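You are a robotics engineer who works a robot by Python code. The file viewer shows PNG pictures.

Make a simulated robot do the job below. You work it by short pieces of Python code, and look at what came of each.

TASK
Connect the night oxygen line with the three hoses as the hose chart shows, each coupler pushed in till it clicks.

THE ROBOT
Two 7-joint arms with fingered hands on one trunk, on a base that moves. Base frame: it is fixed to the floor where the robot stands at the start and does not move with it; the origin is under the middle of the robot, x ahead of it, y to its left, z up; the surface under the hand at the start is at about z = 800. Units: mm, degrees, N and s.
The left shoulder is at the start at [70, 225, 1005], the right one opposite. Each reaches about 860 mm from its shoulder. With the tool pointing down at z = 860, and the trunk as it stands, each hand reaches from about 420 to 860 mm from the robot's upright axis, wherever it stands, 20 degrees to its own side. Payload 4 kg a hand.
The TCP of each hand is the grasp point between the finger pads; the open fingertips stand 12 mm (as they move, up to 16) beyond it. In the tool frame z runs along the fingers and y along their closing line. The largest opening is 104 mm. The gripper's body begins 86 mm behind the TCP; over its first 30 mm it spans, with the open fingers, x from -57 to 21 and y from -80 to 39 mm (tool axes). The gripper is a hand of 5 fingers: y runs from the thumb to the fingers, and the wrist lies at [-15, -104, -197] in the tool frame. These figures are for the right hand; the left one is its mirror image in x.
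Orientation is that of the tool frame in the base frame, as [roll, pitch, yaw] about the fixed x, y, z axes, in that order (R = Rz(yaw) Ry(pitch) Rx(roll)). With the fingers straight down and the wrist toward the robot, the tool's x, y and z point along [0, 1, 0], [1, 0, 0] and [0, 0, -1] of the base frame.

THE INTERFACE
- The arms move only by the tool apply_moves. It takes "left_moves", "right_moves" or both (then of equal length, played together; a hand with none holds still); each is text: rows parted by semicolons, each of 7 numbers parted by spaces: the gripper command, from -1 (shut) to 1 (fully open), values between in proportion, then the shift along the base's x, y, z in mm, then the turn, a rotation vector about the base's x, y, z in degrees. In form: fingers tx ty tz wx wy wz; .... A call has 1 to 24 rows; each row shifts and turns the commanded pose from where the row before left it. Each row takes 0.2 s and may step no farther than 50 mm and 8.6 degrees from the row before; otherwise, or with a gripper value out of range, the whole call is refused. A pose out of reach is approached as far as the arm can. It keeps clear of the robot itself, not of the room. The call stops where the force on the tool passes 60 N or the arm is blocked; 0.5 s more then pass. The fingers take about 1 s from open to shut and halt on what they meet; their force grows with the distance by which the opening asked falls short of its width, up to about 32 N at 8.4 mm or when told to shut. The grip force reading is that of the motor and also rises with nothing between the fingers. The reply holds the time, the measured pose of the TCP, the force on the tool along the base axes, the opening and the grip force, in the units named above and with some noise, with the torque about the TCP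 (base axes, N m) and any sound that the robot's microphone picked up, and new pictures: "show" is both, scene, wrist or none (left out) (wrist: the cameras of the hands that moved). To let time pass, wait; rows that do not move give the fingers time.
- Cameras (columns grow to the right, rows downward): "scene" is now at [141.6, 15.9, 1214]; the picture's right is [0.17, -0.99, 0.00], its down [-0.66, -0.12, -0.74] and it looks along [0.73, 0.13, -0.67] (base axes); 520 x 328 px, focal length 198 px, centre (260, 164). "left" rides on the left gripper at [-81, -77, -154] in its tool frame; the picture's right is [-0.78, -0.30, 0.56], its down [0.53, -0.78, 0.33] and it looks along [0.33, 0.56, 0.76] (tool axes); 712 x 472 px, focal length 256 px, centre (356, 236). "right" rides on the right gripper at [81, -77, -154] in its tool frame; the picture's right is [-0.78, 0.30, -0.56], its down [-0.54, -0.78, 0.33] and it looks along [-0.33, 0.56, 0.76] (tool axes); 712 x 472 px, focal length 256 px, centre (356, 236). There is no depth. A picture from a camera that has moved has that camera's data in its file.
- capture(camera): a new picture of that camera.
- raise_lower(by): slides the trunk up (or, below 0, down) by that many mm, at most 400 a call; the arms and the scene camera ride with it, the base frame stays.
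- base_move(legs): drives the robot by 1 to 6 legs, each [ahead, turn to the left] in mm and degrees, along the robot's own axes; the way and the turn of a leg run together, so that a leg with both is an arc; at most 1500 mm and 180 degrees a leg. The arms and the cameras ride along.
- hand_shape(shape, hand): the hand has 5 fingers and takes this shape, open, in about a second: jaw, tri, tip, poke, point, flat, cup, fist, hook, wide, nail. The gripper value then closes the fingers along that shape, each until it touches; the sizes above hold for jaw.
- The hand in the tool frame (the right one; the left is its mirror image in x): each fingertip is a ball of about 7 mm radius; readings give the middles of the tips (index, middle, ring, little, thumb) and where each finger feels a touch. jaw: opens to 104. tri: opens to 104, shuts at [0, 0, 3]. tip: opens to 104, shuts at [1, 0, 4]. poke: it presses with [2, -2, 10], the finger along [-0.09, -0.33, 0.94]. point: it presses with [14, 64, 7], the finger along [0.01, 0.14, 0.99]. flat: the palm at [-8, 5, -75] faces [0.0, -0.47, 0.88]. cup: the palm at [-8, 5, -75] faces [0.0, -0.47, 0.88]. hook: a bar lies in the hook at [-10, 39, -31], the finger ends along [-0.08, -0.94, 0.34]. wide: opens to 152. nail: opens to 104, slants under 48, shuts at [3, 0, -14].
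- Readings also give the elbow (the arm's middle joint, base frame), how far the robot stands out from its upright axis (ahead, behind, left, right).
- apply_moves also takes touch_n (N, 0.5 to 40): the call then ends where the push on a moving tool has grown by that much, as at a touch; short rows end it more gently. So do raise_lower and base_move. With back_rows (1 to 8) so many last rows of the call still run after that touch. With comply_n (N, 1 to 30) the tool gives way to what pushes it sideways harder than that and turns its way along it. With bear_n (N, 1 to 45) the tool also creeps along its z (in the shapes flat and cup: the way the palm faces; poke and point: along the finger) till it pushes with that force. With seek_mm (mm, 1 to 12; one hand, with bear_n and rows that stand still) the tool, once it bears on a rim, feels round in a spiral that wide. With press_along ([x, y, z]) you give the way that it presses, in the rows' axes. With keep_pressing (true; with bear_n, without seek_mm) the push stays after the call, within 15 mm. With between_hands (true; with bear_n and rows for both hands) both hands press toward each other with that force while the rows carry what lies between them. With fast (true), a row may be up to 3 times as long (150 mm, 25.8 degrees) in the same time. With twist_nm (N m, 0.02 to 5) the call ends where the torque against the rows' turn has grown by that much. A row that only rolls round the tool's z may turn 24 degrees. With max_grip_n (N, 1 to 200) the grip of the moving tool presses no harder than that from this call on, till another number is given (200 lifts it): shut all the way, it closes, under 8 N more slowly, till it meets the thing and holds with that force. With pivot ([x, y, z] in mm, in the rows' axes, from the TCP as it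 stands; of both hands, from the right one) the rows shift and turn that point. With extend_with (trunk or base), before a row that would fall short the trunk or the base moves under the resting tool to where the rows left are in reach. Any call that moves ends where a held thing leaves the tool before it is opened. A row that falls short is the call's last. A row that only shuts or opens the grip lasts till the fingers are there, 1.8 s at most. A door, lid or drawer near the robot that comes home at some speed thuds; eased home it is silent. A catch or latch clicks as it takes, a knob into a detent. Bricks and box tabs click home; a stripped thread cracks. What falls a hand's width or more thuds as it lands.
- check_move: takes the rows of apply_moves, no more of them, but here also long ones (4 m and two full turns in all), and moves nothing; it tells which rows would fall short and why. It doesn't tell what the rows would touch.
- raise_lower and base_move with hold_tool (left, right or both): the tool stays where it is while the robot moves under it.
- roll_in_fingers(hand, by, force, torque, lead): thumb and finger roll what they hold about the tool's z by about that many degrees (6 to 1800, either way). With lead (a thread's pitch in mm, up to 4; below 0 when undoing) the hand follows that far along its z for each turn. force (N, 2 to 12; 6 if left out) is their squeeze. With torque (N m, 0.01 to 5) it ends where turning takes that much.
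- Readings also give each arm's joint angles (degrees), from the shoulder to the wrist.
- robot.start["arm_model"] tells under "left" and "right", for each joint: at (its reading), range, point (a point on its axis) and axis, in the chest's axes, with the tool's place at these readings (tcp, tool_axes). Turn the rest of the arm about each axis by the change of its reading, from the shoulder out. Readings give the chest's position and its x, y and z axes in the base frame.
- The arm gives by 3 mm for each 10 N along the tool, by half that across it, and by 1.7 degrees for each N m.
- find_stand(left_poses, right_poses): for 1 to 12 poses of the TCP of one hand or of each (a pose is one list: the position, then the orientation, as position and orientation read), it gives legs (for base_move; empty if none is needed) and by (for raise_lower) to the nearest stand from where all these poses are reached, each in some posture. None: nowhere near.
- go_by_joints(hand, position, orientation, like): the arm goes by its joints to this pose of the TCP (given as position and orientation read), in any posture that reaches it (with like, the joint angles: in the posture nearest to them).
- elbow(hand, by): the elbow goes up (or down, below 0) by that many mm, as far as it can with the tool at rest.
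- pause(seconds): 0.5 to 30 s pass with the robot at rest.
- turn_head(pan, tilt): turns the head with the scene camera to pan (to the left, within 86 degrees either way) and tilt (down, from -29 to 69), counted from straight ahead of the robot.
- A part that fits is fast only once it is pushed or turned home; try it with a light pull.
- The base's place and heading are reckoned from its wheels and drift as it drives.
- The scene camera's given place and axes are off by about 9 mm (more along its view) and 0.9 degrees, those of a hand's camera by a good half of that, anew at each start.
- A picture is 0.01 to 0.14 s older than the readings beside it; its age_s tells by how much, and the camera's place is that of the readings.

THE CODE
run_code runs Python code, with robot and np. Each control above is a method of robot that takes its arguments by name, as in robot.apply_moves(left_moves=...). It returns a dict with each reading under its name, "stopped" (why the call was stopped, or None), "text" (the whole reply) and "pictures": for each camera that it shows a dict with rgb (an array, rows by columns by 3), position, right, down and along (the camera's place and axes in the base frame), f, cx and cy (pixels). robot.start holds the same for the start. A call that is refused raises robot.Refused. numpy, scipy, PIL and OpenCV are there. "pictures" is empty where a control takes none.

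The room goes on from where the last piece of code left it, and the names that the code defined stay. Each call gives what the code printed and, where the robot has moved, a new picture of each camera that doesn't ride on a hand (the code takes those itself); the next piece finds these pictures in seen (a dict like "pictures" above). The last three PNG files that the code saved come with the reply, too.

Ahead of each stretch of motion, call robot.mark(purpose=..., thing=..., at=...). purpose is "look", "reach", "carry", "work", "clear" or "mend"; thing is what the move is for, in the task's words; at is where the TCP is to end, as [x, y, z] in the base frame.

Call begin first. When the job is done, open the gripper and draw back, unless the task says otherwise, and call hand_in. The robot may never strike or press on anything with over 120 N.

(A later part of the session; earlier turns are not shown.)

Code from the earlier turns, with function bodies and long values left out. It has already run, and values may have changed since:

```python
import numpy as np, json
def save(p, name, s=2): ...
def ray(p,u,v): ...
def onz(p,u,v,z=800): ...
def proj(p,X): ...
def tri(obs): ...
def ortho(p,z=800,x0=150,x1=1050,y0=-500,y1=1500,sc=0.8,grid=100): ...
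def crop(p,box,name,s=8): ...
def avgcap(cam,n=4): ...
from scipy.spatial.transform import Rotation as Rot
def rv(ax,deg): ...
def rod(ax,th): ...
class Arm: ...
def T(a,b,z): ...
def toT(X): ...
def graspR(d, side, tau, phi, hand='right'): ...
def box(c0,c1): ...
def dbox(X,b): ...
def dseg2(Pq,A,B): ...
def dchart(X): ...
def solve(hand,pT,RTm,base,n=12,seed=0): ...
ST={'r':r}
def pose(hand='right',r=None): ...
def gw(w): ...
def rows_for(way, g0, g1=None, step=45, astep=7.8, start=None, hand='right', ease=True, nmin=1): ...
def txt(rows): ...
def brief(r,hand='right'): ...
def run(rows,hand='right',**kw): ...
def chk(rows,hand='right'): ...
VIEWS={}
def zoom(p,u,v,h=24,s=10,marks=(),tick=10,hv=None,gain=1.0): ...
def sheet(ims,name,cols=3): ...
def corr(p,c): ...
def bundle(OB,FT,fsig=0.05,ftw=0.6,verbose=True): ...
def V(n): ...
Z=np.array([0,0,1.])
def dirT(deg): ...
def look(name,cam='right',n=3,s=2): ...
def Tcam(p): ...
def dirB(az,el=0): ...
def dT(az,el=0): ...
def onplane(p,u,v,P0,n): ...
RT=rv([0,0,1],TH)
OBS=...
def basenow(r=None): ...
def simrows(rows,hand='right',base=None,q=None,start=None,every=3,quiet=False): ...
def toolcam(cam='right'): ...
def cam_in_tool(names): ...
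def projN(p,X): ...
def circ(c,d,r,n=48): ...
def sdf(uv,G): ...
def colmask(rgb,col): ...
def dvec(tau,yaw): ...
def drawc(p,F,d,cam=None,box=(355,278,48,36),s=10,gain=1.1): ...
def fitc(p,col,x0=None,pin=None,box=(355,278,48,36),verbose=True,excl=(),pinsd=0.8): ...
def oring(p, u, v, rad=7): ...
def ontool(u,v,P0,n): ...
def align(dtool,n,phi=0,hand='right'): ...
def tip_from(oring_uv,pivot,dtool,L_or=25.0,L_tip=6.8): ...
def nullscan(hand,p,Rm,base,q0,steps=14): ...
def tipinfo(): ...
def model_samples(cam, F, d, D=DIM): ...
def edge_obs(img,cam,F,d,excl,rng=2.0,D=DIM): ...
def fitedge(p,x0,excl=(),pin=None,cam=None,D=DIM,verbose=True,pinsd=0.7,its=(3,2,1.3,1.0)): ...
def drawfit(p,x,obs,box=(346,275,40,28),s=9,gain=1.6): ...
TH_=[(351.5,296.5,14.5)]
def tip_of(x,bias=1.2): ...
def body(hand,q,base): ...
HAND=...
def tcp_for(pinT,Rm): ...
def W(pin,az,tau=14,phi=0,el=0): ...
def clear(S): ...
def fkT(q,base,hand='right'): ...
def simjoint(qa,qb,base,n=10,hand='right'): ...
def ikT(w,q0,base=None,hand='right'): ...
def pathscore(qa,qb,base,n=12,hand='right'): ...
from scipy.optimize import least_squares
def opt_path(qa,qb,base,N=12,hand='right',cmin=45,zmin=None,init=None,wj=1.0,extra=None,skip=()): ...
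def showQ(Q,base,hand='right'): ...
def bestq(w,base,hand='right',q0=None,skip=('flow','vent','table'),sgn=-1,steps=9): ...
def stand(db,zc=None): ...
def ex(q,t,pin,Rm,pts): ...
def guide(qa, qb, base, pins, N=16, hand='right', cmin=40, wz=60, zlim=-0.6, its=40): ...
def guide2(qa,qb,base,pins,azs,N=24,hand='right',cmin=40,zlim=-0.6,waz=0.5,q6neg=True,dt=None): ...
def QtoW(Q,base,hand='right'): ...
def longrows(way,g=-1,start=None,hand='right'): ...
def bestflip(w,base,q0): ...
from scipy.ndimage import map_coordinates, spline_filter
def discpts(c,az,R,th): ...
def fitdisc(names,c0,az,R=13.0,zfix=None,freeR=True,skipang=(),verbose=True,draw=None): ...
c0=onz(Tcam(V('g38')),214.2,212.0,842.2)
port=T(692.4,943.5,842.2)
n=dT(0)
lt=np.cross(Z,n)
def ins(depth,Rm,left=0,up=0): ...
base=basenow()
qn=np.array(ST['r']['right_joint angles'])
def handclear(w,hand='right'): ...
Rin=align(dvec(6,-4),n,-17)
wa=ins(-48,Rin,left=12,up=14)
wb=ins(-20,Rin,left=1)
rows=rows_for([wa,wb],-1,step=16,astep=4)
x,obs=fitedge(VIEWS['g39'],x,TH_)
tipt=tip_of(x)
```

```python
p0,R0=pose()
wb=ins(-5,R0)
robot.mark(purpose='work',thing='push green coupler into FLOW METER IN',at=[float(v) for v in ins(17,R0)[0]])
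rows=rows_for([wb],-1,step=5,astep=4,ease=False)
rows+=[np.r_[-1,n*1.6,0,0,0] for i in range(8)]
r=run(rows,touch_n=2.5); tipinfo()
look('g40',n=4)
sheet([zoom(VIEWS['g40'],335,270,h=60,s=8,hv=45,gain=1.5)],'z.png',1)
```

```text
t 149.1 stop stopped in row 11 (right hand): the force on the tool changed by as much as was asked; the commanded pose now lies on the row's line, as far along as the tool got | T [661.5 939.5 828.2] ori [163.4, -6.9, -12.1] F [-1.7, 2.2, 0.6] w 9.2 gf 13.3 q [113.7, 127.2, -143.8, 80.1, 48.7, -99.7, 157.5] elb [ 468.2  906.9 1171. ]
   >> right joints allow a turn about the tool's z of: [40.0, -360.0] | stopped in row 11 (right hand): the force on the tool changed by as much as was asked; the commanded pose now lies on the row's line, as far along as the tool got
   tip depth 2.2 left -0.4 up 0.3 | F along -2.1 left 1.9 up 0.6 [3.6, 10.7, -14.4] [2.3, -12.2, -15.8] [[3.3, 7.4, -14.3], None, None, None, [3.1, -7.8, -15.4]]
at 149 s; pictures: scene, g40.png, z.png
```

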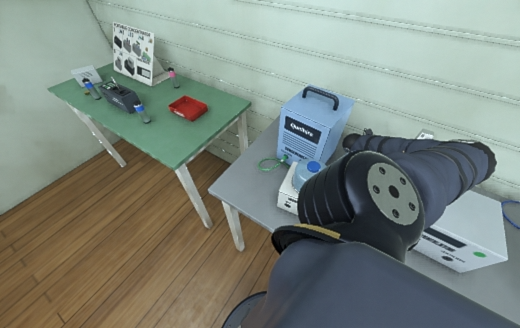

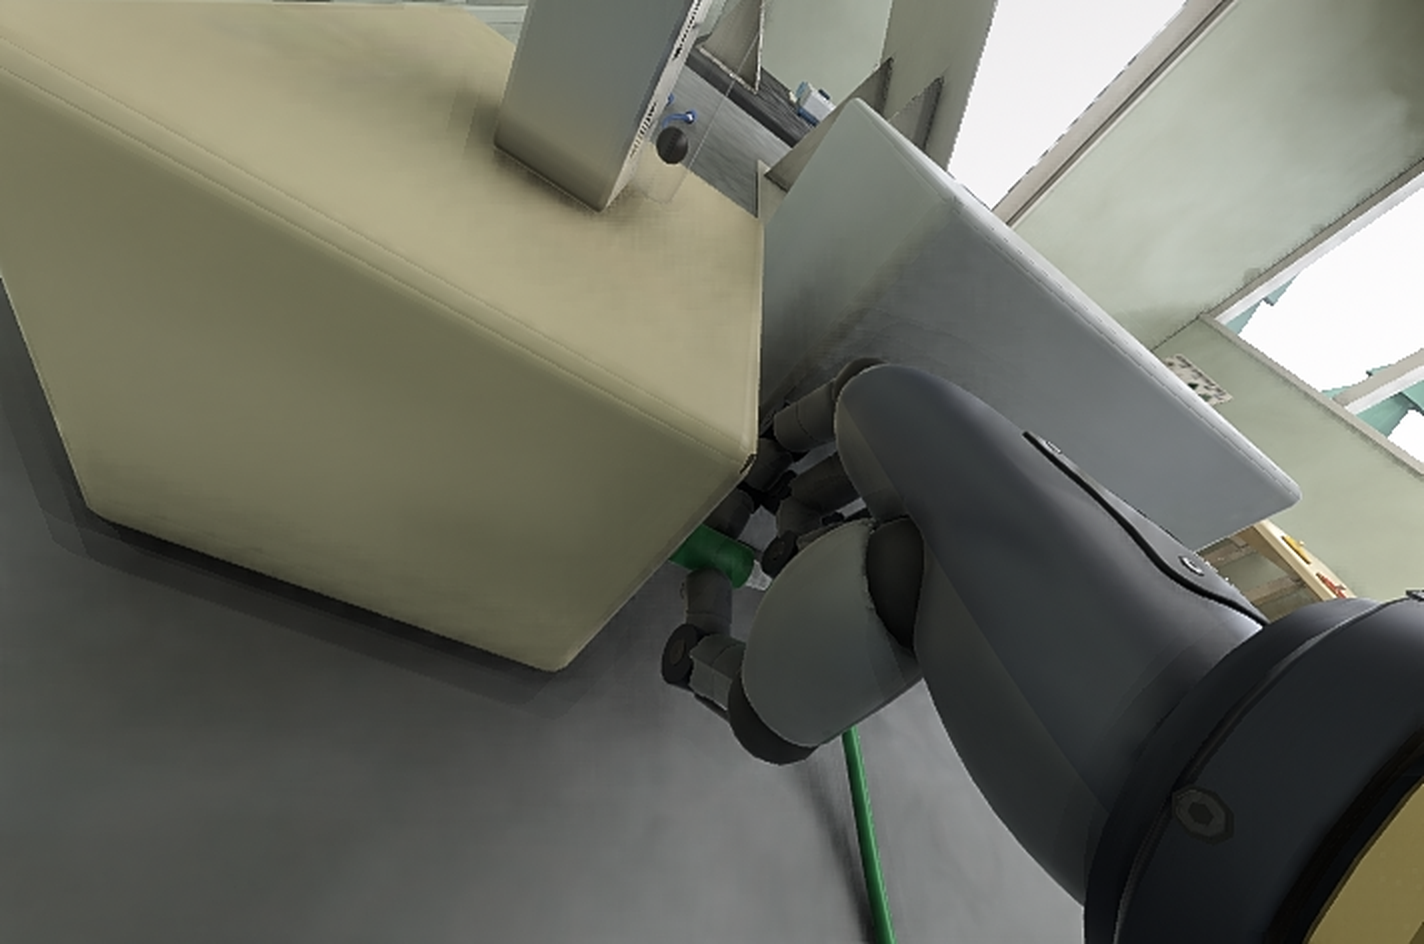

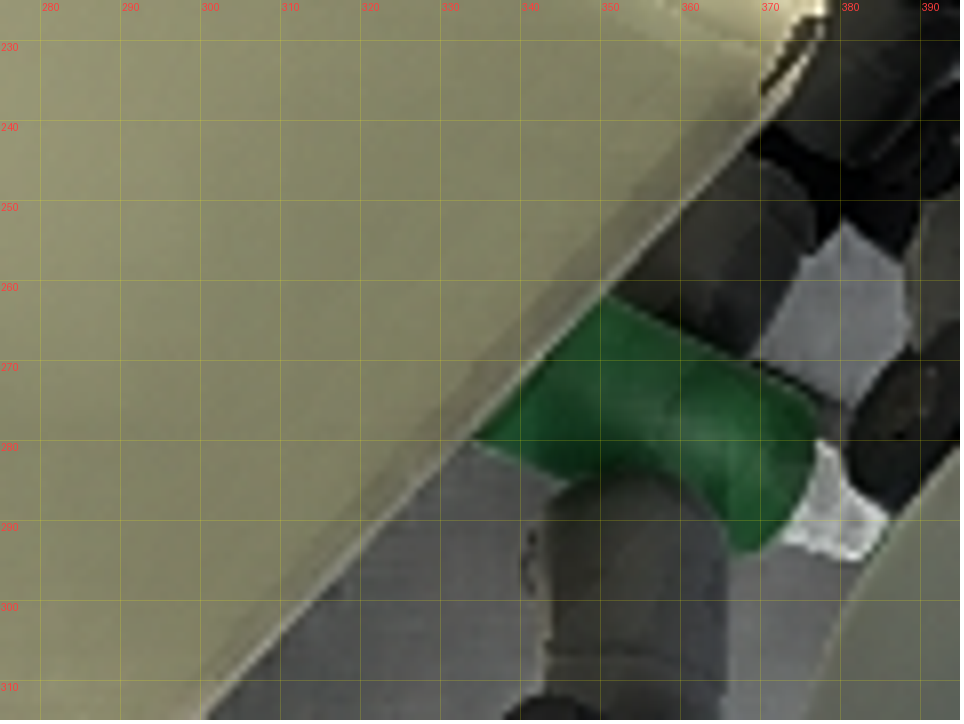

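```python
rows=[np.r_[-1,lt*1.0+n*0.5,0,0,0]]+[np.r_[-1,n*1.3,0,0,0] for i in range(6)]
r=run(rows,touch_n=4); tipinfo()
look('g41',n=4)
sheet([zoom(VIEWS[k],350,270,h=50,s=8,hv=45,gain=1.5) for k in ('g40','g41')],'z.png',2)
```

```text
t 150.6 stop stopped in row 5 (right hand): the force on the tool changed by as much as was asked; the commanded pose now lies on the row's line, as far along as the tool got | T [663.1 939.8 828.6] ori [163.3, -7.0, -12.2] F [-1.8, 1.9, 0.3] w 9.2 gf 13.3 q [113.8, 127.0, -143.8, 79.7, 48.8, -99.7, 157.3] elb [ 471.5  903.8 1170.1]
   >> right joints allow a turn about the tool's z of: [40.0, -360.0] | stopped in row 5 (right hand): the force on the tool changed by as much as was asked; the commanded pose now lies on the row's line, as far along as the tool got
   tip depth 3.7 left -0.2 up 0.7 | F along -2.1 left 1.6 up 0.3 [3.6, 10.7, -14.4] [2.3, -12.2, -15.8] [[2.6, 7.0, -13.8], None, None, None, [2.8, -7.3, -15.8]]
at 151 s; pictures: scene, g41.png, z.png
```

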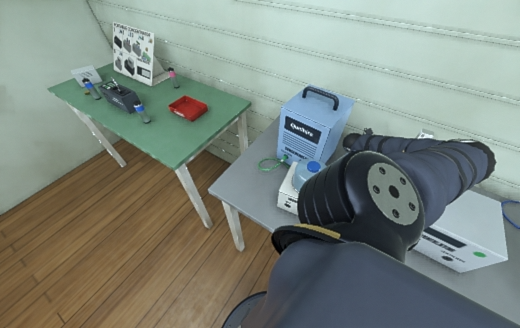

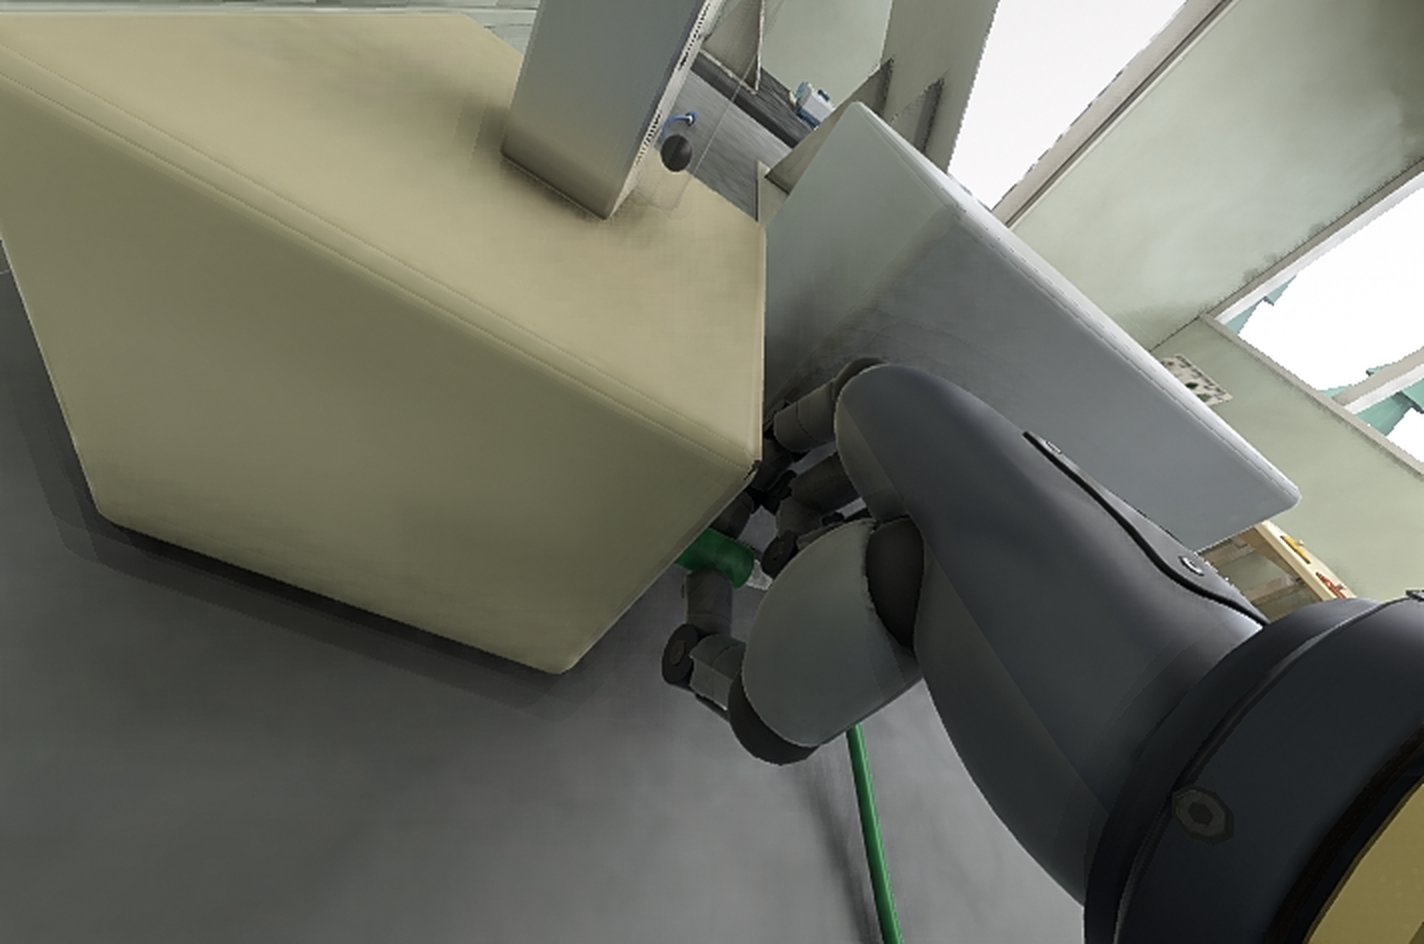

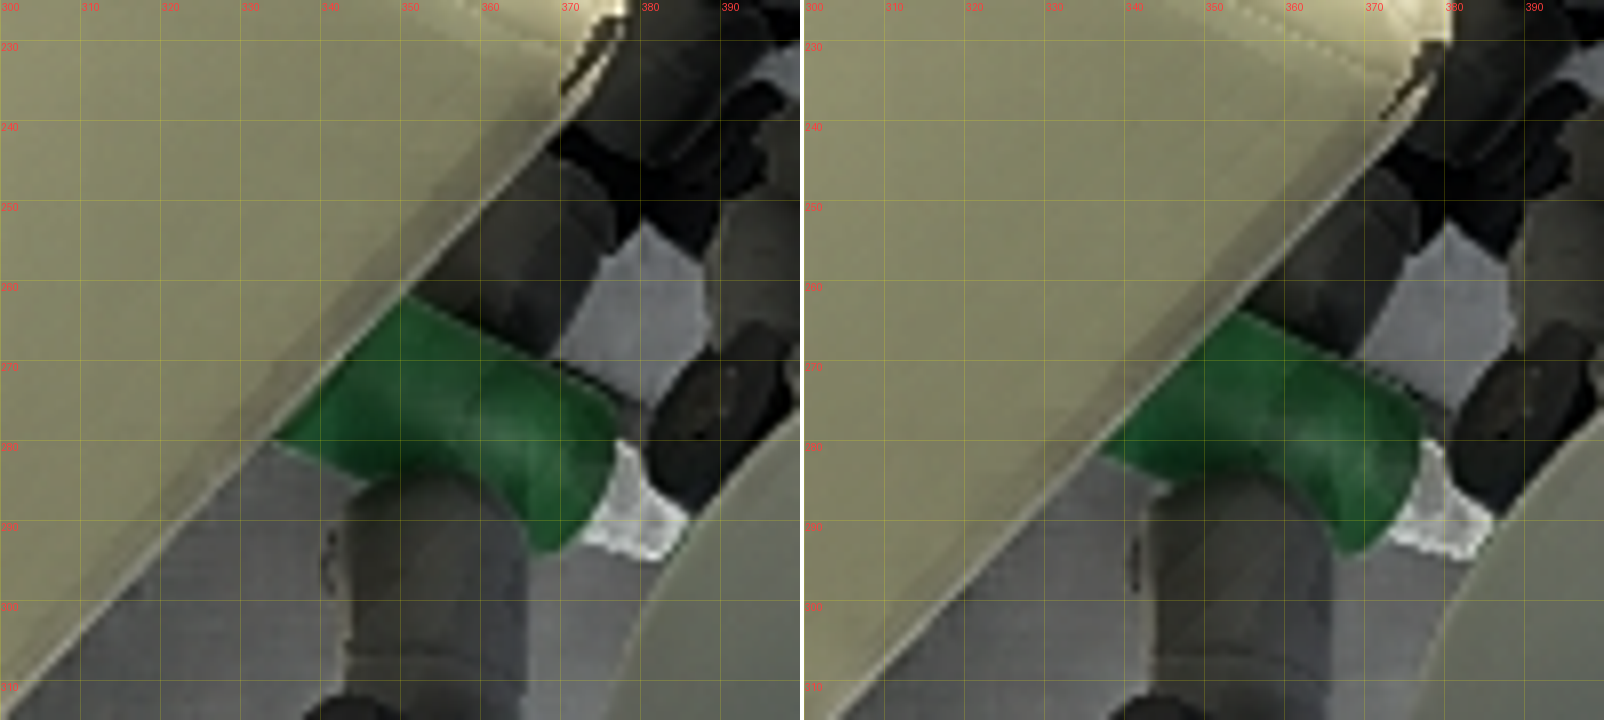

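```python
for nme,pts in [('g39',[(567,537),(693,285)]),('g40',[(660,568),(762,300)]),('g41',[(674,562),(765,300)])]:
    p=Tcam(V(nme)); print(nme,np.round(p['position'],1))
    print('   left edge',np.round(onplane(p,pts[0][0]/2,pts[0][1]/2,np.array([0,973.,0]),np.array([0,1.,0])),1),' top edge',np.round(onz(p,pts[1][0]/2,pts[1][1]/2,897),1))
for nme,uv in [('g38',(329,181)),('g39',(513,145)),('g40',(599,211)),('g41',(607,218))]:
    print(nme,'tube foot',np.round(onz(Tcam(V(nme)),uv[0]/2,uv[1]/2,898),1))
for nme,uv in [('g38',(372,532)),('g39',(487,639)),('g40',(558,670)),('g41',(564,673))]:
    print(nme,'bot FL',np.round(onz(Tcam(V(nme)),uv[0]/2,uv[1]/2,800),1))
```

```text
g39 [ 702.1 1050.   958.1]
   left edge [688.6 973.  857.5]  top edge [687.1 900.2 897. ]
g40 [ 725.9 1050.1  958.5]
   left edge [688.7 973.  861. ]  top edge [684.9 877.9 897. ]
g41 [ 727.3 1049.4  959.3]
   left edge [688.7 973.  867. ]  top edge [684.5 873.  897. ]
g38 tube foot [752.4 908.2 898. ]
g39 tube foot [747.9 888.8 898. ]
g40 tube foot [742.9 893.3 898. ]
g41 tube foot [741.6 891.8 898. ]
g38 bot FL [695.  975.5 800. ]
g39 bot FL [691.7 975.3 800. ]
g40 bot FL [692. 977. 800.]
g41 bot FL [690.9 976.2 800. ]
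at 151 s; pictures: none, as the robot has not moved
```

```python
rows=[np.r_[-1,0,0,0,0,0,0]]+[np.r_[-1,n*1.5+(lt*0.3 if i<3 else 0),0,0,0] for i in range(14)]
r=run(rows,max_grip_n=200,touch_n=30); tipinfo()
look('g42',n=4)
sheet([zoom(VIEWS[k],360,270,h=50,s=8,hv=45,gain=1.5) for k in ('g41','g42')],'z.png',2)
```

```text
t 153.9 stop None | T [675.3 940.7 829.9] ori [163.0, -6.8, -12.1] F [-19.4, 5.1, 0.1] w 8.6 gf 31.9 q [115.7, 125.1, -145.3, 74.9, 49.4, -98.4, 154.8] elb [ 476.1  917.8 1166.4]
   >> right joints allow a turn about the tool's z of: [50.0, -360.0] | heard: snap
   tip depth 16.0 left 0.8 up 1.9 | F along -20.0 left 1.7 up 0.1 [3.6, 11.2, -13.6] [-0.3, -12.0, -15.1] [[2.1, 7.4, -14.0], None, None, None, [-0.4, -6.4, -15.7]]
at 154 s; pictures: scene, g42.png, z.png
```

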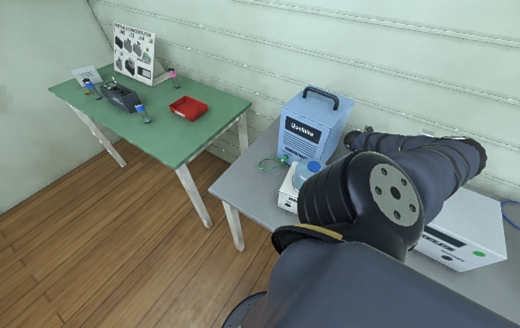

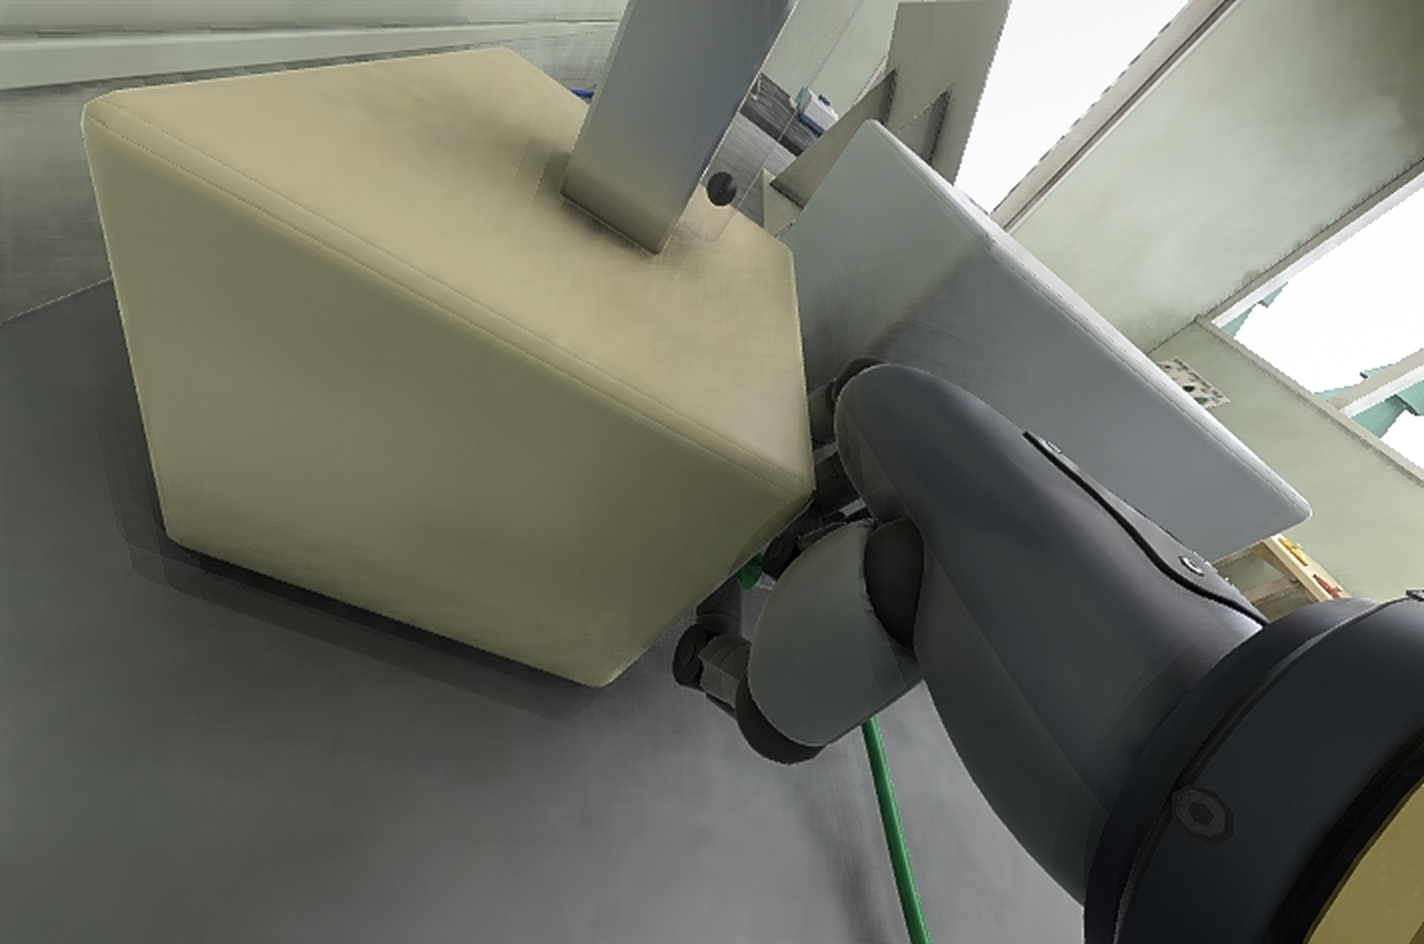

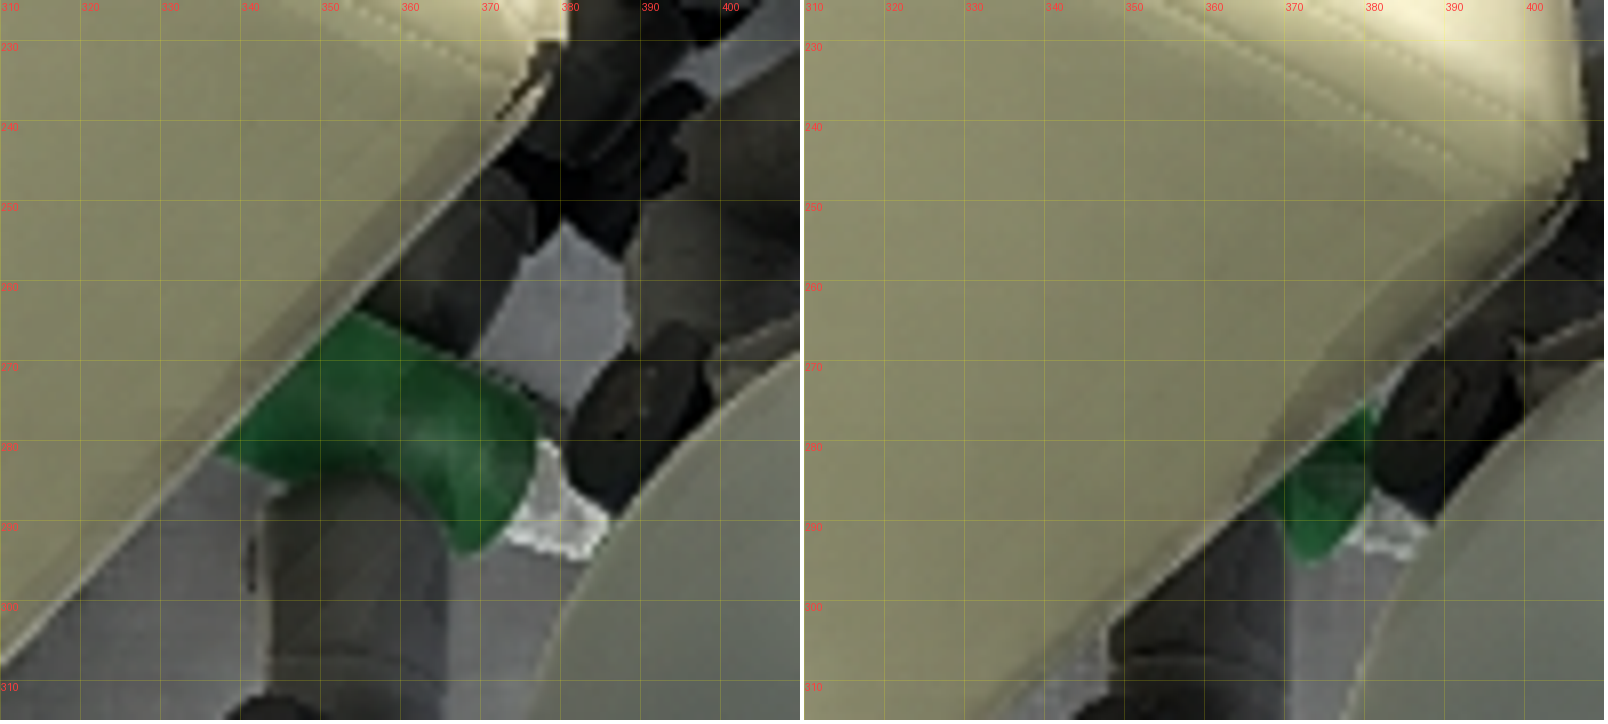

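```python
print('bot FL',np.round(onz(Tcam(V('g42')),603/2,686/2,800),1),'bot BL',np.round(onz(Tcam(V('g42')),172/2,540/2,800),1),np.round(onz(Tcam(V('g41')),103/2,515/2,800),1))
robot.mark(purpose='work',thing='light pull on green coupler in FLOW METER IN',at=[float(v) for v in pose()[0]-n*5])
rows=[np.r_[-1,-n*2.2,0,0,0] for i in range(6)]+[np.r_[-1,0,0,0,0,0,0]]*2
r=run(rows); tipinfo()
```

```text
bot FL [691.1 974.9 800. ] bot BL [811.1 976.  800. ] [811.3 976.8 800. ]
t 155.5 stop None | T [674.2 939.5 828.8] ori [163.0, -6.8, -11.9] F [4.9, -1.3, 3.2] w 8.2 gf 32.6 q [114.8, 125.7, -144.5, 77.0, 49.0, -99.1, 155.7] elb [ 475.7  915.5 1167.4]
   >> right joints allow a turn about the tool's z of: [40.0, -360.0]
   tip depth 14.9 left -0.2 up 0.8 | F along 5.1 left -0.4 up 3.2 [3.3, 9.7, -14.8] [2.6, -11.7, -15.4] [[3.4, 6.9, -13.9], None, None, None, [2.3, -6.7, -16.7]]
at 156 s; pictures: scene
```

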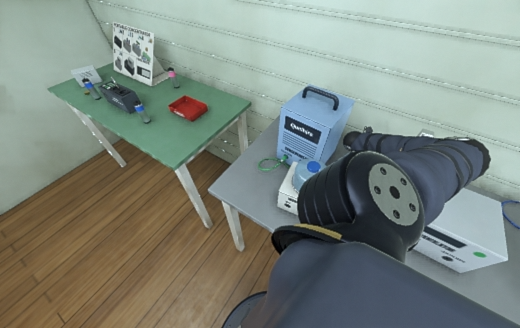

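```python
HANDN=HAND.copy()
HANDP=np.array([[86,-84,-163,24],[50,-85,-168,14],[-15,-50,-128,38],[-15,-75,-160,38],[-15,-15,-90,30],[3,-33,-72,20],[5,29,-68,12],[6,20,-42,10],[4.6,8,-17,8.5],[-12,30,-62,11],[-28,30,-64,11],[-45,22,-72,11],[-43,24,-42,9],[-28,32,-32,9],[-11,32,-30,9],[-5,-25,-30,12],[-15,-104,-197,40]],float)
PT=np.array([2.6,0.3,3.4]); FD=np.array([-0.09,-0.33,0.94])
def boxd(X,c,rot,half,z0,z1):
    Rz=rv([0,0,1],-rot); L=(X-np.r_[c,0])@Rz.T
    return dbox(L,(np.array([-half[0],-half[1],z0]),np.array([half[0],half[1],z1])))
stages=[((703,827,848),(752,905),0),((697,860,848),(753,926),-11),((684,893,848),(754,947),-23)]
rs=np.random.RandomState(0); cands=[]
for Rr in Rot.random(40000,random_state=1).as_matrix():
    f=Rr@FD
    if f[1]<0.6 or f[2]>0.05: continue
    cl=1e9
    for tp,c,rot in stages:
        X=(HANDP[:,:3]-PT)@Rr.T+tp; rad=HANDP[:,3]
        cl=min(cl,(dbox(X,OBS['vent'])-rad).min(),(895-X[:,0]-rad).min()-10,(X[:,2]-rad-800).min(),(boxd(X,c,rot,(61,71),800,902)-rad).min()+5,(boxd(X,c,rot,(22,20),900,1042)-rad).min())
    if cl>7: cands.append((cl,f,Rr))
print(len(cands))
cands.sort(key=lambda c:-(min(c[0],14)+40*c[1][1]))
for cl,f,Rr in cands[:25]:
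    print(round(cl),'f',np.round(f,2),'x',np.round(Rr[:,0],2),'wrist',np.round(Rr@(np.array([-15,-104,-197])-PT)+stages[2][0]),'cam',np.round(Rr@(np.array([81,-77,-154])-PT)+stages[2][0]))
```

```text
11
10 f [-0.7  0.7 -0. ] x [0.8 0.7 0.1] wrist [ 761.  759. 1014.] cam [815. 847. 981.]
9 f [-0.7  0.7  0. ] x [0.8 0.6 0.3] wrist [728. 725. 994.] cam [790. 814. 987.]
9 f [-0.7  0.7 -0.1] x [0.7 0.7 0.2] wrist [ 730.  756. 1022.] cam [ 788.  845. 1002.]
9 f [-0.7  0.7 -0.1] x [0.7 0.7 0.2] wrist [ 741.  760. 1022.] cam [795. 851. 999.]
9 f [-0.8  0.7 -0.1] x [0.7 0.7 0.2] wrist [ 741.  760. 1022.] cam [795. 852. 999.]
9 f [-0.8  0.7 -0.1] x [0.7 0.7 0.3] wrist [ 740.  743. 1008.] cam [792. 837. 997.]
8 f [-0.8  0.7 -0.1] x [0.6 0.6 0.4] wrist [729. 723. 991.] cam [781. 819. 997.]
9 f [-0.8  0.6 -0.2] x [0.7 0.7 0.2] wrist [ 733.  774. 1034.] cam [ 787.  864. 1008.]
8 f [-0.8  0.7 -0. ] x [0.6 0.6 0.5] wrist [726. 715. 981.] cam [777. 810. 994.]
8 f [-0.8  0.6 -0.2] x [0.7 0.7 0.2] wrist [ 731.  769. 1032.] cam [ 783.  862. 1010.]
8 f [-0.8  0.6 -0.1] x [0.6 0.7 0.2] wrist [ 754.  752. 1011.] cam [800. 849. 994.]
at 156 s; pictures: none, as the robot has not moved
```

```python
stages=[((705,827,850),(752,905),0),((700,855,850),(754,927),-8),((693,886,850),(756,949),-17)]
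FL=np.array([0,0.94,0.33]); cands=[]
for Rr in Rot.random(60000,random_state=2).as_matrix():
    f=Rr@FD
    if f[1]<0.3 or f[2]>0.05 or abs((Rr@FL)[1])>0.5: continue
    cl=1e9
    for tp,c,rot in stages:
        X=(HANDP[:,:3]-PT)@Rr.T+tp; rad=HANDP[:,3]
        cl=min(cl,(dbox(X,OBS['vent'])-rad).min(),(895-X[:,0]-rad).min()-10,(X[:,2]-rad-800).min(),(boxd(X,c,rot,(61,71),800,902)-rad).min()+8,(boxd(X,c,rot,(22,20),900,1042)-rad).min())
    if cl>8: cands.append((cl,f,Rr))
print(len(cands))
cands.sort(key=lambda c:-(min(c[0],18)+15*c[1][1]))
for i,(cl,f,Rr) in enumerate(cands[:16]):
    print(i,round(cl),'f',np.round(f,2),'x',np.round(Rr[:,0],2),'flex %.2f'%(Rr@FL)[1],'wrist',np.round(Rr@(np.array([-15,-104,-197])-PT)+stages[2][0]),'cam',np.round(Rr@(np.array([81,-77,-154])-PT)+stages[2][0]))
```

```text
160
0 18 f [-0.7  0.7 -0.1] x [0.8 0.6 0.1] flex 0.07 wrist [ 752.  743. 1016.] cam [812. 830. 990.]
1 17 f [-0.7  0.7 -0.2] x [0.8 0.6 0.2] flex -0.01 wrist [ 736.  758. 1032.] cam [ 798.  843. 1005.]
2 17 f [-0.7  0.7 -0.2] x [0.8 0.6 0.1] flex -0.12 wrist [ 737.  775. 1043.] cam [ 800.  856. 1007.]
3 17 f [-0.7  0.7 -0.1] x [0.7 0.7 0.2] flex 0.11 wrist [ 755.  741. 1013.] cam [810. 832. 992.]
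4 17 f [-0.7  0.7 -0. ] x [0.7 0.7 0.1] flex 0.07 wrist [ 771.  748. 1012.] cam [824. 838. 982.]
5 16 f [-0.7  0.7 -0.2] x [0.7 0.6 0.2] flex 0.00 wrist [ 728.  754. 1031.] cam [ 791.  840. 1008.]
6 16 f [-0.7  0.7 -0.1] x [0.7 0.7 0.1] flex 0.03 wrist [ 760.  756. 1023.] cam [813. 846. 994.]
7 16 f [-0.7  0.7 -0.2] x [0.7 0.7 0.2] flex 0.04 wrist [ 728.  751. 1029.] cam [ 789.  840. 1010.]
8 15 f [-0.7  0.7 -0.1] x [ 0.8  0.6 -0. ] flex -0.08 wrist [ 764.  766. 1029.] cam [823. 847. 986.]
9 15 f [-0.7  0.7 -0. ] x [0.8 0.6 0.2] flex 0.17 wrist [ 749.  728. 1003.] cam [808. 818. 988.]
10 16 f [-0.7  0.6 -0.3] x [0.7 0.7 0. ] flex -0.18 wrist [ 743.  795. 1051.] cam [ 801.  876. 1009.]
11 15 f [-0.8  0.7  0. ] x [0.7 0.7 0.2] flex 0.17 wrist [ 765.  735. 1002.] cam [817. 828. 985.]
12 14 f [-0.7  0.7 -0.1] x [0.7 0.6 0.3] flex 0.12 wrist [ 722.  734. 1015.] cam [ 786.  820. 1005.]
13 15 f [-0.6  0.7 -0.3] x [0.8 0.6 0.1] flex -0.18 wrist [ 727.  785. 1050.] cam [ 794.  861. 1011.]
14 14 f [-0.6  0.8 -0.1] x [0.8 0.6 0.3] flex 0.12 wrist [ 722.  729. 1011.] cam [790. 813. 999.]
15 16 f [-0.8  0.6 -0.2] x [0.7 0.7 0. ] flex -0.13 wrist [ 757.  788. 1044.] cam [ 810.  873. 1001.]
at 156 s; pictures: none, as the robot has not moved
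```

```python
Rpush=RT@cands[1][2]
p0,R0=pose()
g=gw(22)
R1=rv(n,7)@R0
print(np.round(toT(R0[:,2]),2),np.round(toT(R1[:,2]),2))
R1=R1 if toT(R1[:,2])[1]>toT(R0[:,2])[1] else rv(n,-7)@R0
way=[(p0+T(-2,2,22),R0),(p0+T(-22,16,55),R0),(p0+T(-55,28,85),R1)]
rows=[np.r_[-1,n*2,0,0,0],np.r_[g,0,0,0,0,0,0]]+rows_for(way,g,step=16,astep=4)
simrows(rows,every=2); chk(rows)
robot.mark(purpose='clear',thing='green coupler in FLOW METER IN',at=[float(v) for v in way[-1][0]])
r=run(rows)
look('g43')
```

```text
[ 0.1 -0.3 -0.9] [ 0.1 -0.2 -1. ]
1 [676.2 939.5 828.8] q [ 115.  126. -145.   76.   49.  -99.  155.] err 0.000 elb [ 477.  915. 1167.] flow 3
3 [673.9 941.8 852.3] q [ 111.  126. -139.   81.   50. -102.  155.] err 0.000 elb [ 476.  906. 1180.] flow 5
5 [659.3 952.5 877.5] q [ 107.  128. -134.   88.   50. -106.  157.] err 0.000 elb [ 473.  896. 1191.] conc 6
7 [639.8 961.8 899.2] q [ 104.  131. -127.   96.   52. -109.  158.] err 0.000 elb [ 460.  876. 1199.] conc 6
9 [621.2 967.5 913.8] q [ 102.  135. -122.  103.   53. -111.  159.] err 0.000 elb [ 447.  858. 1203.] conc 17
worst (3, 'flow', 0)
10 rows: every row is in reach
right fingertips at the last pose, as now bent (base frame): [[777.0, 839.0, 930.0], [766.0, 861.0, 970.0], [750.0, 868.0, 974.0], [738.0, 873.0, 978.0], [781.0, 860.0, 928.0]]
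t 158.7 stop None | T [619.8 966.7 915.4] ori [170.0, -6.8, -13.1] F [-0.4, -0.1, 0.1] w 22.4 gf 0.0 q [95.8, 132.9, -122.0, 103.0, 57.5, -106.6, 162.8] elb [ 454.2  864.9 1226.1]
   >> right joints allow a turn about the tool's z of: [20.0, -140.0]
at 159 s; pictures: scene, g43.png
```

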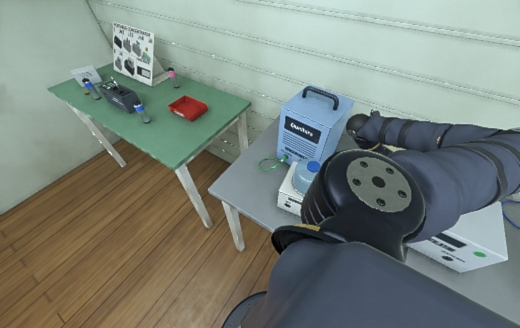

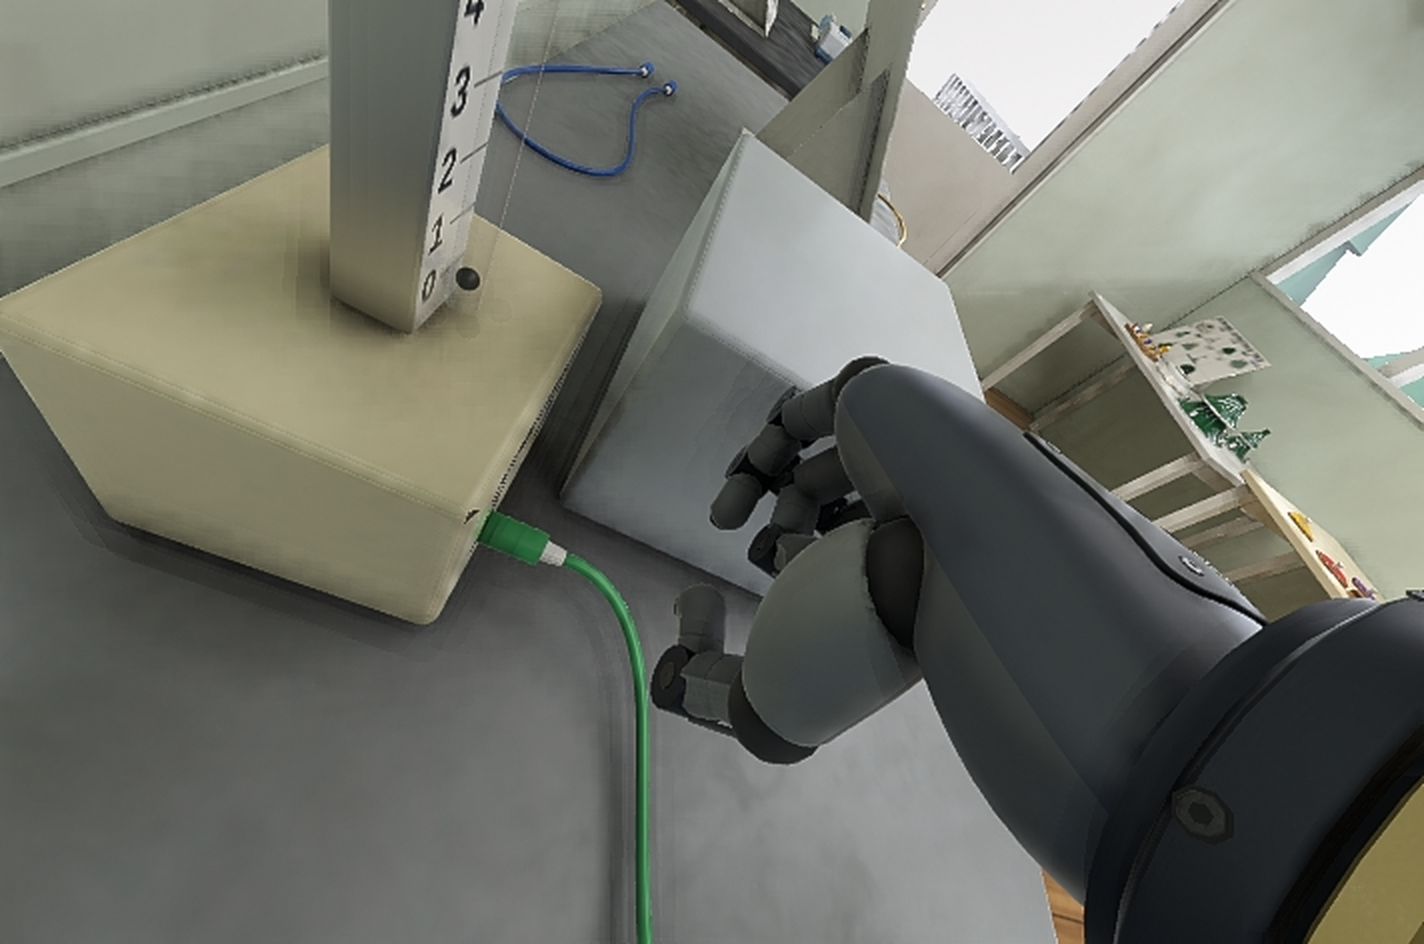

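```python
HAND=HANDP.copy()
def PW(tipT,Rm=None): 
    Rm=Rpush if Rm is None else Rm
    return (T(*tipT)-Rm@PT,Rm)
for db in (-250,-330,-420):
  for zc in (1200,1260,1330):
    base=stand(db,zc); s=''
    for tp in [(715,795,900),(705,827,850),(693,890,850)]:
        w=PW(tp); res=[r for r in solve('right',toT(w[0]),RT.T@w[1],base,n=6) if r[2][5]<0 and r[2][1]<90]
        b=bestq(w,base,q0=res[0][2],steps=6) if res else None
        s+='  | none' if b is None else '  | m%.0f c%d %s'%(b[1],b[5],np.round(b[2]).astype(int))
    print(db,zc,s)
```

```text
-250 1200   | m12 c70 [-54  44  90  55  80 -99  58]  | m19 c44 [-47  42  82  57  78 -94  60]  | m19 c42 [-47  43  75  65  82 -89  70]
-250 1260   | m18 c98 [-48  44  85  47  77 -94  52]  | m24 c55 [-42  43  76  47  77 -88  53]  | m28 c50 [-37  41  71  57  74 -87  63]
-250 1330   | m26 c98 [-37  47  83  32  67 -89  42]  | m24 c65 [-20  47  98  26  37 -88  35]  | m34 c62 [-32  44  61  41  78 -78  53]
-330 1200   | m18 c75 [-48  46  83  61  80 -97  69]  | m23 c38 [-41  45  75  62  76 -92  69]  | m24 c44 [-42  48  66  66  82 -85  78]
-330 1260   | m24 c95 [-42  45  77  55  77 -91  63]  | m28 c53 [-34  44  70  53  72 -87  63]  | m30 c54 [-36  47  58  58  81 -79  72]
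-330 1330   | m29 c98 [-34  46  71  43  72 -86  54]  | m34 c68 [-30  48  54  36  84 -75  53]  | m39 c63 [-27  48  47  43  83 -72  62]
-420 1200   | m21 c47 [-39  51  74  64  77 -94  78]  | m28 c45 [-38  52  61  62  83 -83  79]  | m34 c45 [-31  56  52  63  82 -81  85]
-420 1260   | m28 c61 [-36  50  66  58  78 -87  73]  | m34 c58 [-32  51  53  53  82 -78  72]  | m40 c55 [-24  54  43  54  82 -75  79]
-420 1330   | m35 c89 [-31  51  54  46  83 -77  65]  | m34 c68 [-20  52  41  36  84 -71  61]  | m36 c64 [-12  53  32  38  83 -68  68]
at 159 s; pictures: none, as the robot has not moved
```

```python
qn=np.array(ST['r']['right_joint angles']); base=stand(-330,basenow()[3]+80); print(base)
wP=PW((735,770,1010))
res=[r for r in solve('right',toT(wP[0]),RT.T@wP[1],base,n=10) if r[2][5]<0 and r[2][1]<90]
ns=nullscan('right',wP[0],wP[1],base,res[0][2],steps=10)
for m,qq,el,e,S in ns[::2]:
    xs=np.array([fkT(qn+(qq-qn)*t,base)[0] for t in np.linspace(0,1,11)]); ln=np.linalg.norm(np.diff(xs,axis=0),axis=1).sum()
    print(round(m),np.round(qq),np.round(el),'len',round(ln),'zmin',round(xs[:,2].min()),pathscore(qn,qq,base))
```

```text
(np.float64(-19.721765241436028), np.float64(663.2244655911586), 91.1, np.float64(1339.1))
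14 [ 156.   84.   81.   49. -120.  -76.   13.] [ 534.  747. 1354.] len 1593 zmin 995 (np.float64(25.97911951549918), 'wall')
33 [ 137.   84.   95.   49. -115.  -78.   12.] [ 534.  755. 1348.] len 1620 zmin 995 (np.float64(25.97836888116649), 'wall')
35 [ 118.   84.  109.   49. -111.  -80.   12.] [ 534.  762. 1342.] len 1640 zmin 995 (np.float64(25.818749499339447), 'wall')
25 [  99.   83.  122.   48. -105.  -82.   11.] [ 533.  771. 1333.] len 1643 zmin 995 (np.float64(21.402761792799083), 'wall')
14 [ 80.  80. 133.  48. -96. -86.  10.] [ 531.  782. 1319.] len 1616 zmin 995 (np.float64(15.397401026037755), 'wall')
8 [ 62.  76. 139.  49. -84. -92.  10.] [ 527.  793. 1295.] len 1543 zmin 995 (np.float64(8.581375836656434), 'wall')
8 [ 46.  71. 139.  48. -69. -98.  12.] [ 520.  799. 1264.] len 1434 zmin 995 (np.float64(2.8505795835952767), 'wall')
10 [  32.   66.  135.   48.  -52. -105.   15.] [ 511.  795. 1230.] len 1314 zmin 995 (np.float64(0.266708293500983), 'wall')
5 [  20.   61.  129.   49.  -34. -110.   21.] [ 500.  781. 1200.] len 1207 zmin 995 (np.float64(0.7797696910355398), 'wall')
2 [   9.   57.  123.   49.  -16. -113.   28.] [ 491.  759. 1176.] len 1124 zmin 995 (np.float64(3.839299152402191), 'wall')
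1 [  -1.   54.  116.   49.    3. -114.   36.] [ 482.  731. 1160.] len 1066 zmin 995 (np.float64(8.877101350965177), 'wall')
at 159 s; pictures: none, as the robot has not moved
```

```python
w1=W((625,965,1025),18,10,20)
rows=rows_for([w1],gw(22),step=35,astep=7); q,st=simrows(rows,every=2); chk(rows)
base=stand(-260); d=T(base[0]-basenow()[0],base[1]-basenow()[1],0)
way=[PW((700,735,1000),Rot.from_matrix([st[1],Rpush]).mean(weights=[.35,.65]).as_matrix()),PW((730,775,935)),PW((712,805,870))]
rows2=rows_for(way,gw(22),step=35,astep=7,start=(st[0]+d,st[1])); simrows(rows2,base=base,q=q,start=(st[0]+d,st[1]),every=1)
```

```text
1 [620.9 967.3 939.7] q [  92.  140. -114.  109.   57. -102.  155.] err 0.000 elb [ 429.  832. 1241.] vent 42
3 [622.2 968.  971.1] q [  83.  147. -106.  114.   64.  -89.  146.] err 0.000 elb [ 398.  806. 1287.] vent 51
5 [ 623.6  968.7 1002.5] q [  42.  147. -106.  115.   90.  -43.  140.] err 0.000 elb [ 397.  889. 1453.] vent 68
6 [ 624.   968.8 1011.1] q [  34.  147. -107.  115.   99.  -33.  132.] err 0.000 elb [ 396.  918. 1477.] vent 73
worst (33, 'conc', 0)
7 rows: every row is in reach
right fingertips at the last pose, as now bent (base frame): [[785.0, 826.0, 1017.0], [768.0, 833.0, 1053.0], [749.0, 831.0, 1060.0], [738.0, 829.0, 1064.0], [779.0, 860.0, 1030.0]]
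0 [ 636.5  710.4 1011. ] q [  36.  147. -108.  111.  106.  -32.  123.] err 0.000 elb [ 401.  649. 1471.] vent 64
1 [ 650.2  713.6 1010.4] q [  43.  147. -109.  105.  115.  -35.  106.] err 0.000 elb [ 402.  626. 1451.] vent 60
2 [ 663.7  717.7 1009. ] q [  50.  147. -110.   98.  121.  -41.   93.] err 0.000 elb [ 404.  604. 1425.] vent 55
3 [ 677.1  722.4 1007. ] q [  58.  145. -110.   91.  125.  -47.   83.] err 0.000 elb [ 410.  587. 1393.] vent 50
4 [ 690.4  727.8 1004.3] q [  65.  143. -110.   83.  129.  -54.   73.] err 0.000 elb [ 420.  580. 1362.] vent 48
5 [704.  734.6 999. ] q [  71.  140. -111.   73.  132.  -61.   65.] err 0.000 elb [ 434.  582. 1330.] vent 50
6 [719.8 749.3 976.2] q [  80.  134. -114.   61.  134.  -67.   56.] err 0.000 elb [ 458.  599. 1288.] vent 46
7 [729.5 766.5 945.1] q [  92.  127. -122.   48.  136.  -73.   48.] err 0.000 elb [ 479.  627. 1243.] wall 34
8 [727.3 780.3 917.4] q [  99.  125. -127.   44.  136.  -73.   45.] err 0.000 elb [ 485.  640. 1219.] wall 33
9 [719.4 793.8 888.2] q [ 104.  125. -132.   45.  135.  -70.   46.] err 0.000 elb [ 484.  643. 1204.] wall 41
10 [711.6 801.  871.4] q [ 106.  126. -134.   46.  134.  -68.   46.] err 0.000 elb [ 482.  642. 1197.] flow 35
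worst (33, 'wall', 8)
at 159 s; pictures: scene
```

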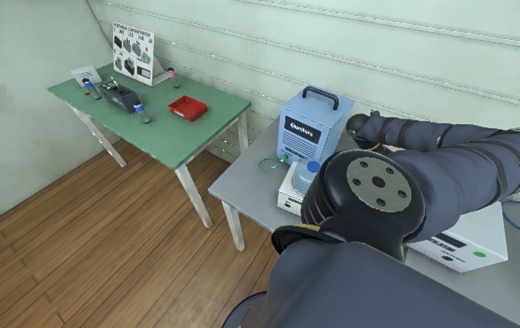

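```python
robot.mark(purpose='reach',thing='flow meter, to free its OUT port',at=[float(v) for v in PW((712,805,870))[0]])
r=robot.raise_lower(by=70); ST['r']=r; brief(r)
if not r['stopped']:
    r=robot.base_move(legs=[[-300,0]]); ST['r']=r; brief(r); print(r['robot x, y, heading'],basenow())
look('g44')
p0,R0=pose()
way=[PW((690,715,995),Rot.from_matrix([R0,Rpush]).mean(weights=[.4,.6]).as_matrix()),PW((730,770,935)),PW((714,800,872))]
rows2=rows_for(way,gw(22),step=35,astep=7); simrows(rows2,every=1); chk(rows2)
```

```text
t 160.2 stop None | T [620.1 967.9 983.4] ori [170.1, -6.7, -13.0] F [1.0, -0.8, -0.1] w 22.4 gf 0.1 q [95.6, 132.4, -122.5, 102.6, 57.9, -105.9, 163.1] elb [ 455.1  868.9 1295.8]
t 162.4 stop None | T [625.  668.  984.8] ori [169.9, -6.7, -13.1] F [0.3, 0.0, 0.3] w 22.4 gf 0.1 q [95.5, 132.4, -122.4, 102.7, 57.9, -106.0, 163.1] elb [ 462.2  563.2 1301.5]
[101.5, 690.6, 81.0] (np.float64(-18.816645321831576), np.float64(696.4125959938063), 91.0, np.float64(1330.3))
0 [629.1 669.3 987.3] q [  95.  134. -120.  104.   58. -104.  159.] err 0.000 elb [ 457.  558. 1303.] vent 47
1 [636.6 672.5 991. ] q [  94.  137. -117.  104.   58.  -99.  153.] err 0.000 elb [ 445.  545. 1306.] vent 50
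2 [644.2 676.8 993.7] q [  94.  140. -114.  104.   60.  -95.  145.] err 0.000 elb [ 435.  534. 1307.] vent 52
3 [651.9 681.9 995.5] q [  94.  142. -112.  102.   62.  -91.  138.] err 0.000 elb [ 426.  526. 1305.] vent 53
4 [659.7 687.8 996.8] q [  95.  144. -110.  100.   64.  -87.  130.] err 0.000 elb [ 419.  520. 1301.] vent 53
5 [667.6 694.2 997.4] q [  96.  145. -108.   97.   68.  -83.  122.] err 0.000 elb [ 415.  517. 1295.] vent 53
6 [675.6 701.1 997.8] q [  98.  145. -107.   94.   72.  -81.  114.] err 0.000 elb [ 413.  517. 1288.] vent 53
7 [683.7 708.3 997.9] q [ 100.  145. -106.   89.   76.  -79.  105.] err 0.000 elb [ 414.  519. 1279.] vent 49
8 [692.4 715.9 997.1] q [ 103.  144. -106.   84.   81.  -78.   96.] err 0.000 elb [ 418.  525. 1269.] vent 48
9 [703.7 725.5 990.4] q [ 106.  142. -106.   76.   85.  -78.   86.] err 0.000 elb [ 426.  537. 1255.] vent 46
10 [715.4 736.6 978.3] q [ 111.  139. -108.   67.   89.  -78.   76.] err 0.000 elb [ 439.  555. 1239.] vent 44
11 [725.  748.7 962.4] q [ 117.  135. -110.   56.   93.  -79.   65.] err 0.000 elb [ 453.  580. 1223.] wall 45
12 [729.8 760.9 944.4] q [ 125.  131. -114.   43.   96.  -81.   54.] err 0.000 elb [ 468.  612. 1208.] wall 34
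13 [727.5 773.2 923.3] q [ 131.  129. -117.   36.   96.  -81.   48.] err 0.000 elb [ 474.  633. 1196.] wall 33
14 [719.8 787.7 892.4] q [ 136.  130. -122.   34.   95.  -78.   48.] err 0.000 elb [ 472.  645. 1180.] wall 41
15 [713.6 796.  873.4] q [ 139.  130. -124.   33.   94.  -77.   47.] err 0.000 elb [ 469.  652. 1170.] vent 38
worst (33, 'wall', 13)
16 rows: every row is in reach
right fingertips at the last pose, as now bent (base frame): [[854.0, 641.0, 864.0], [849.0, 617.0, 897.0], [837.0, 602.0, 901.0], [830.0, 593.0, 902.0], [840.0, 653.0, 896.0]]
at 162 s; pictures: scene, g44.png
```

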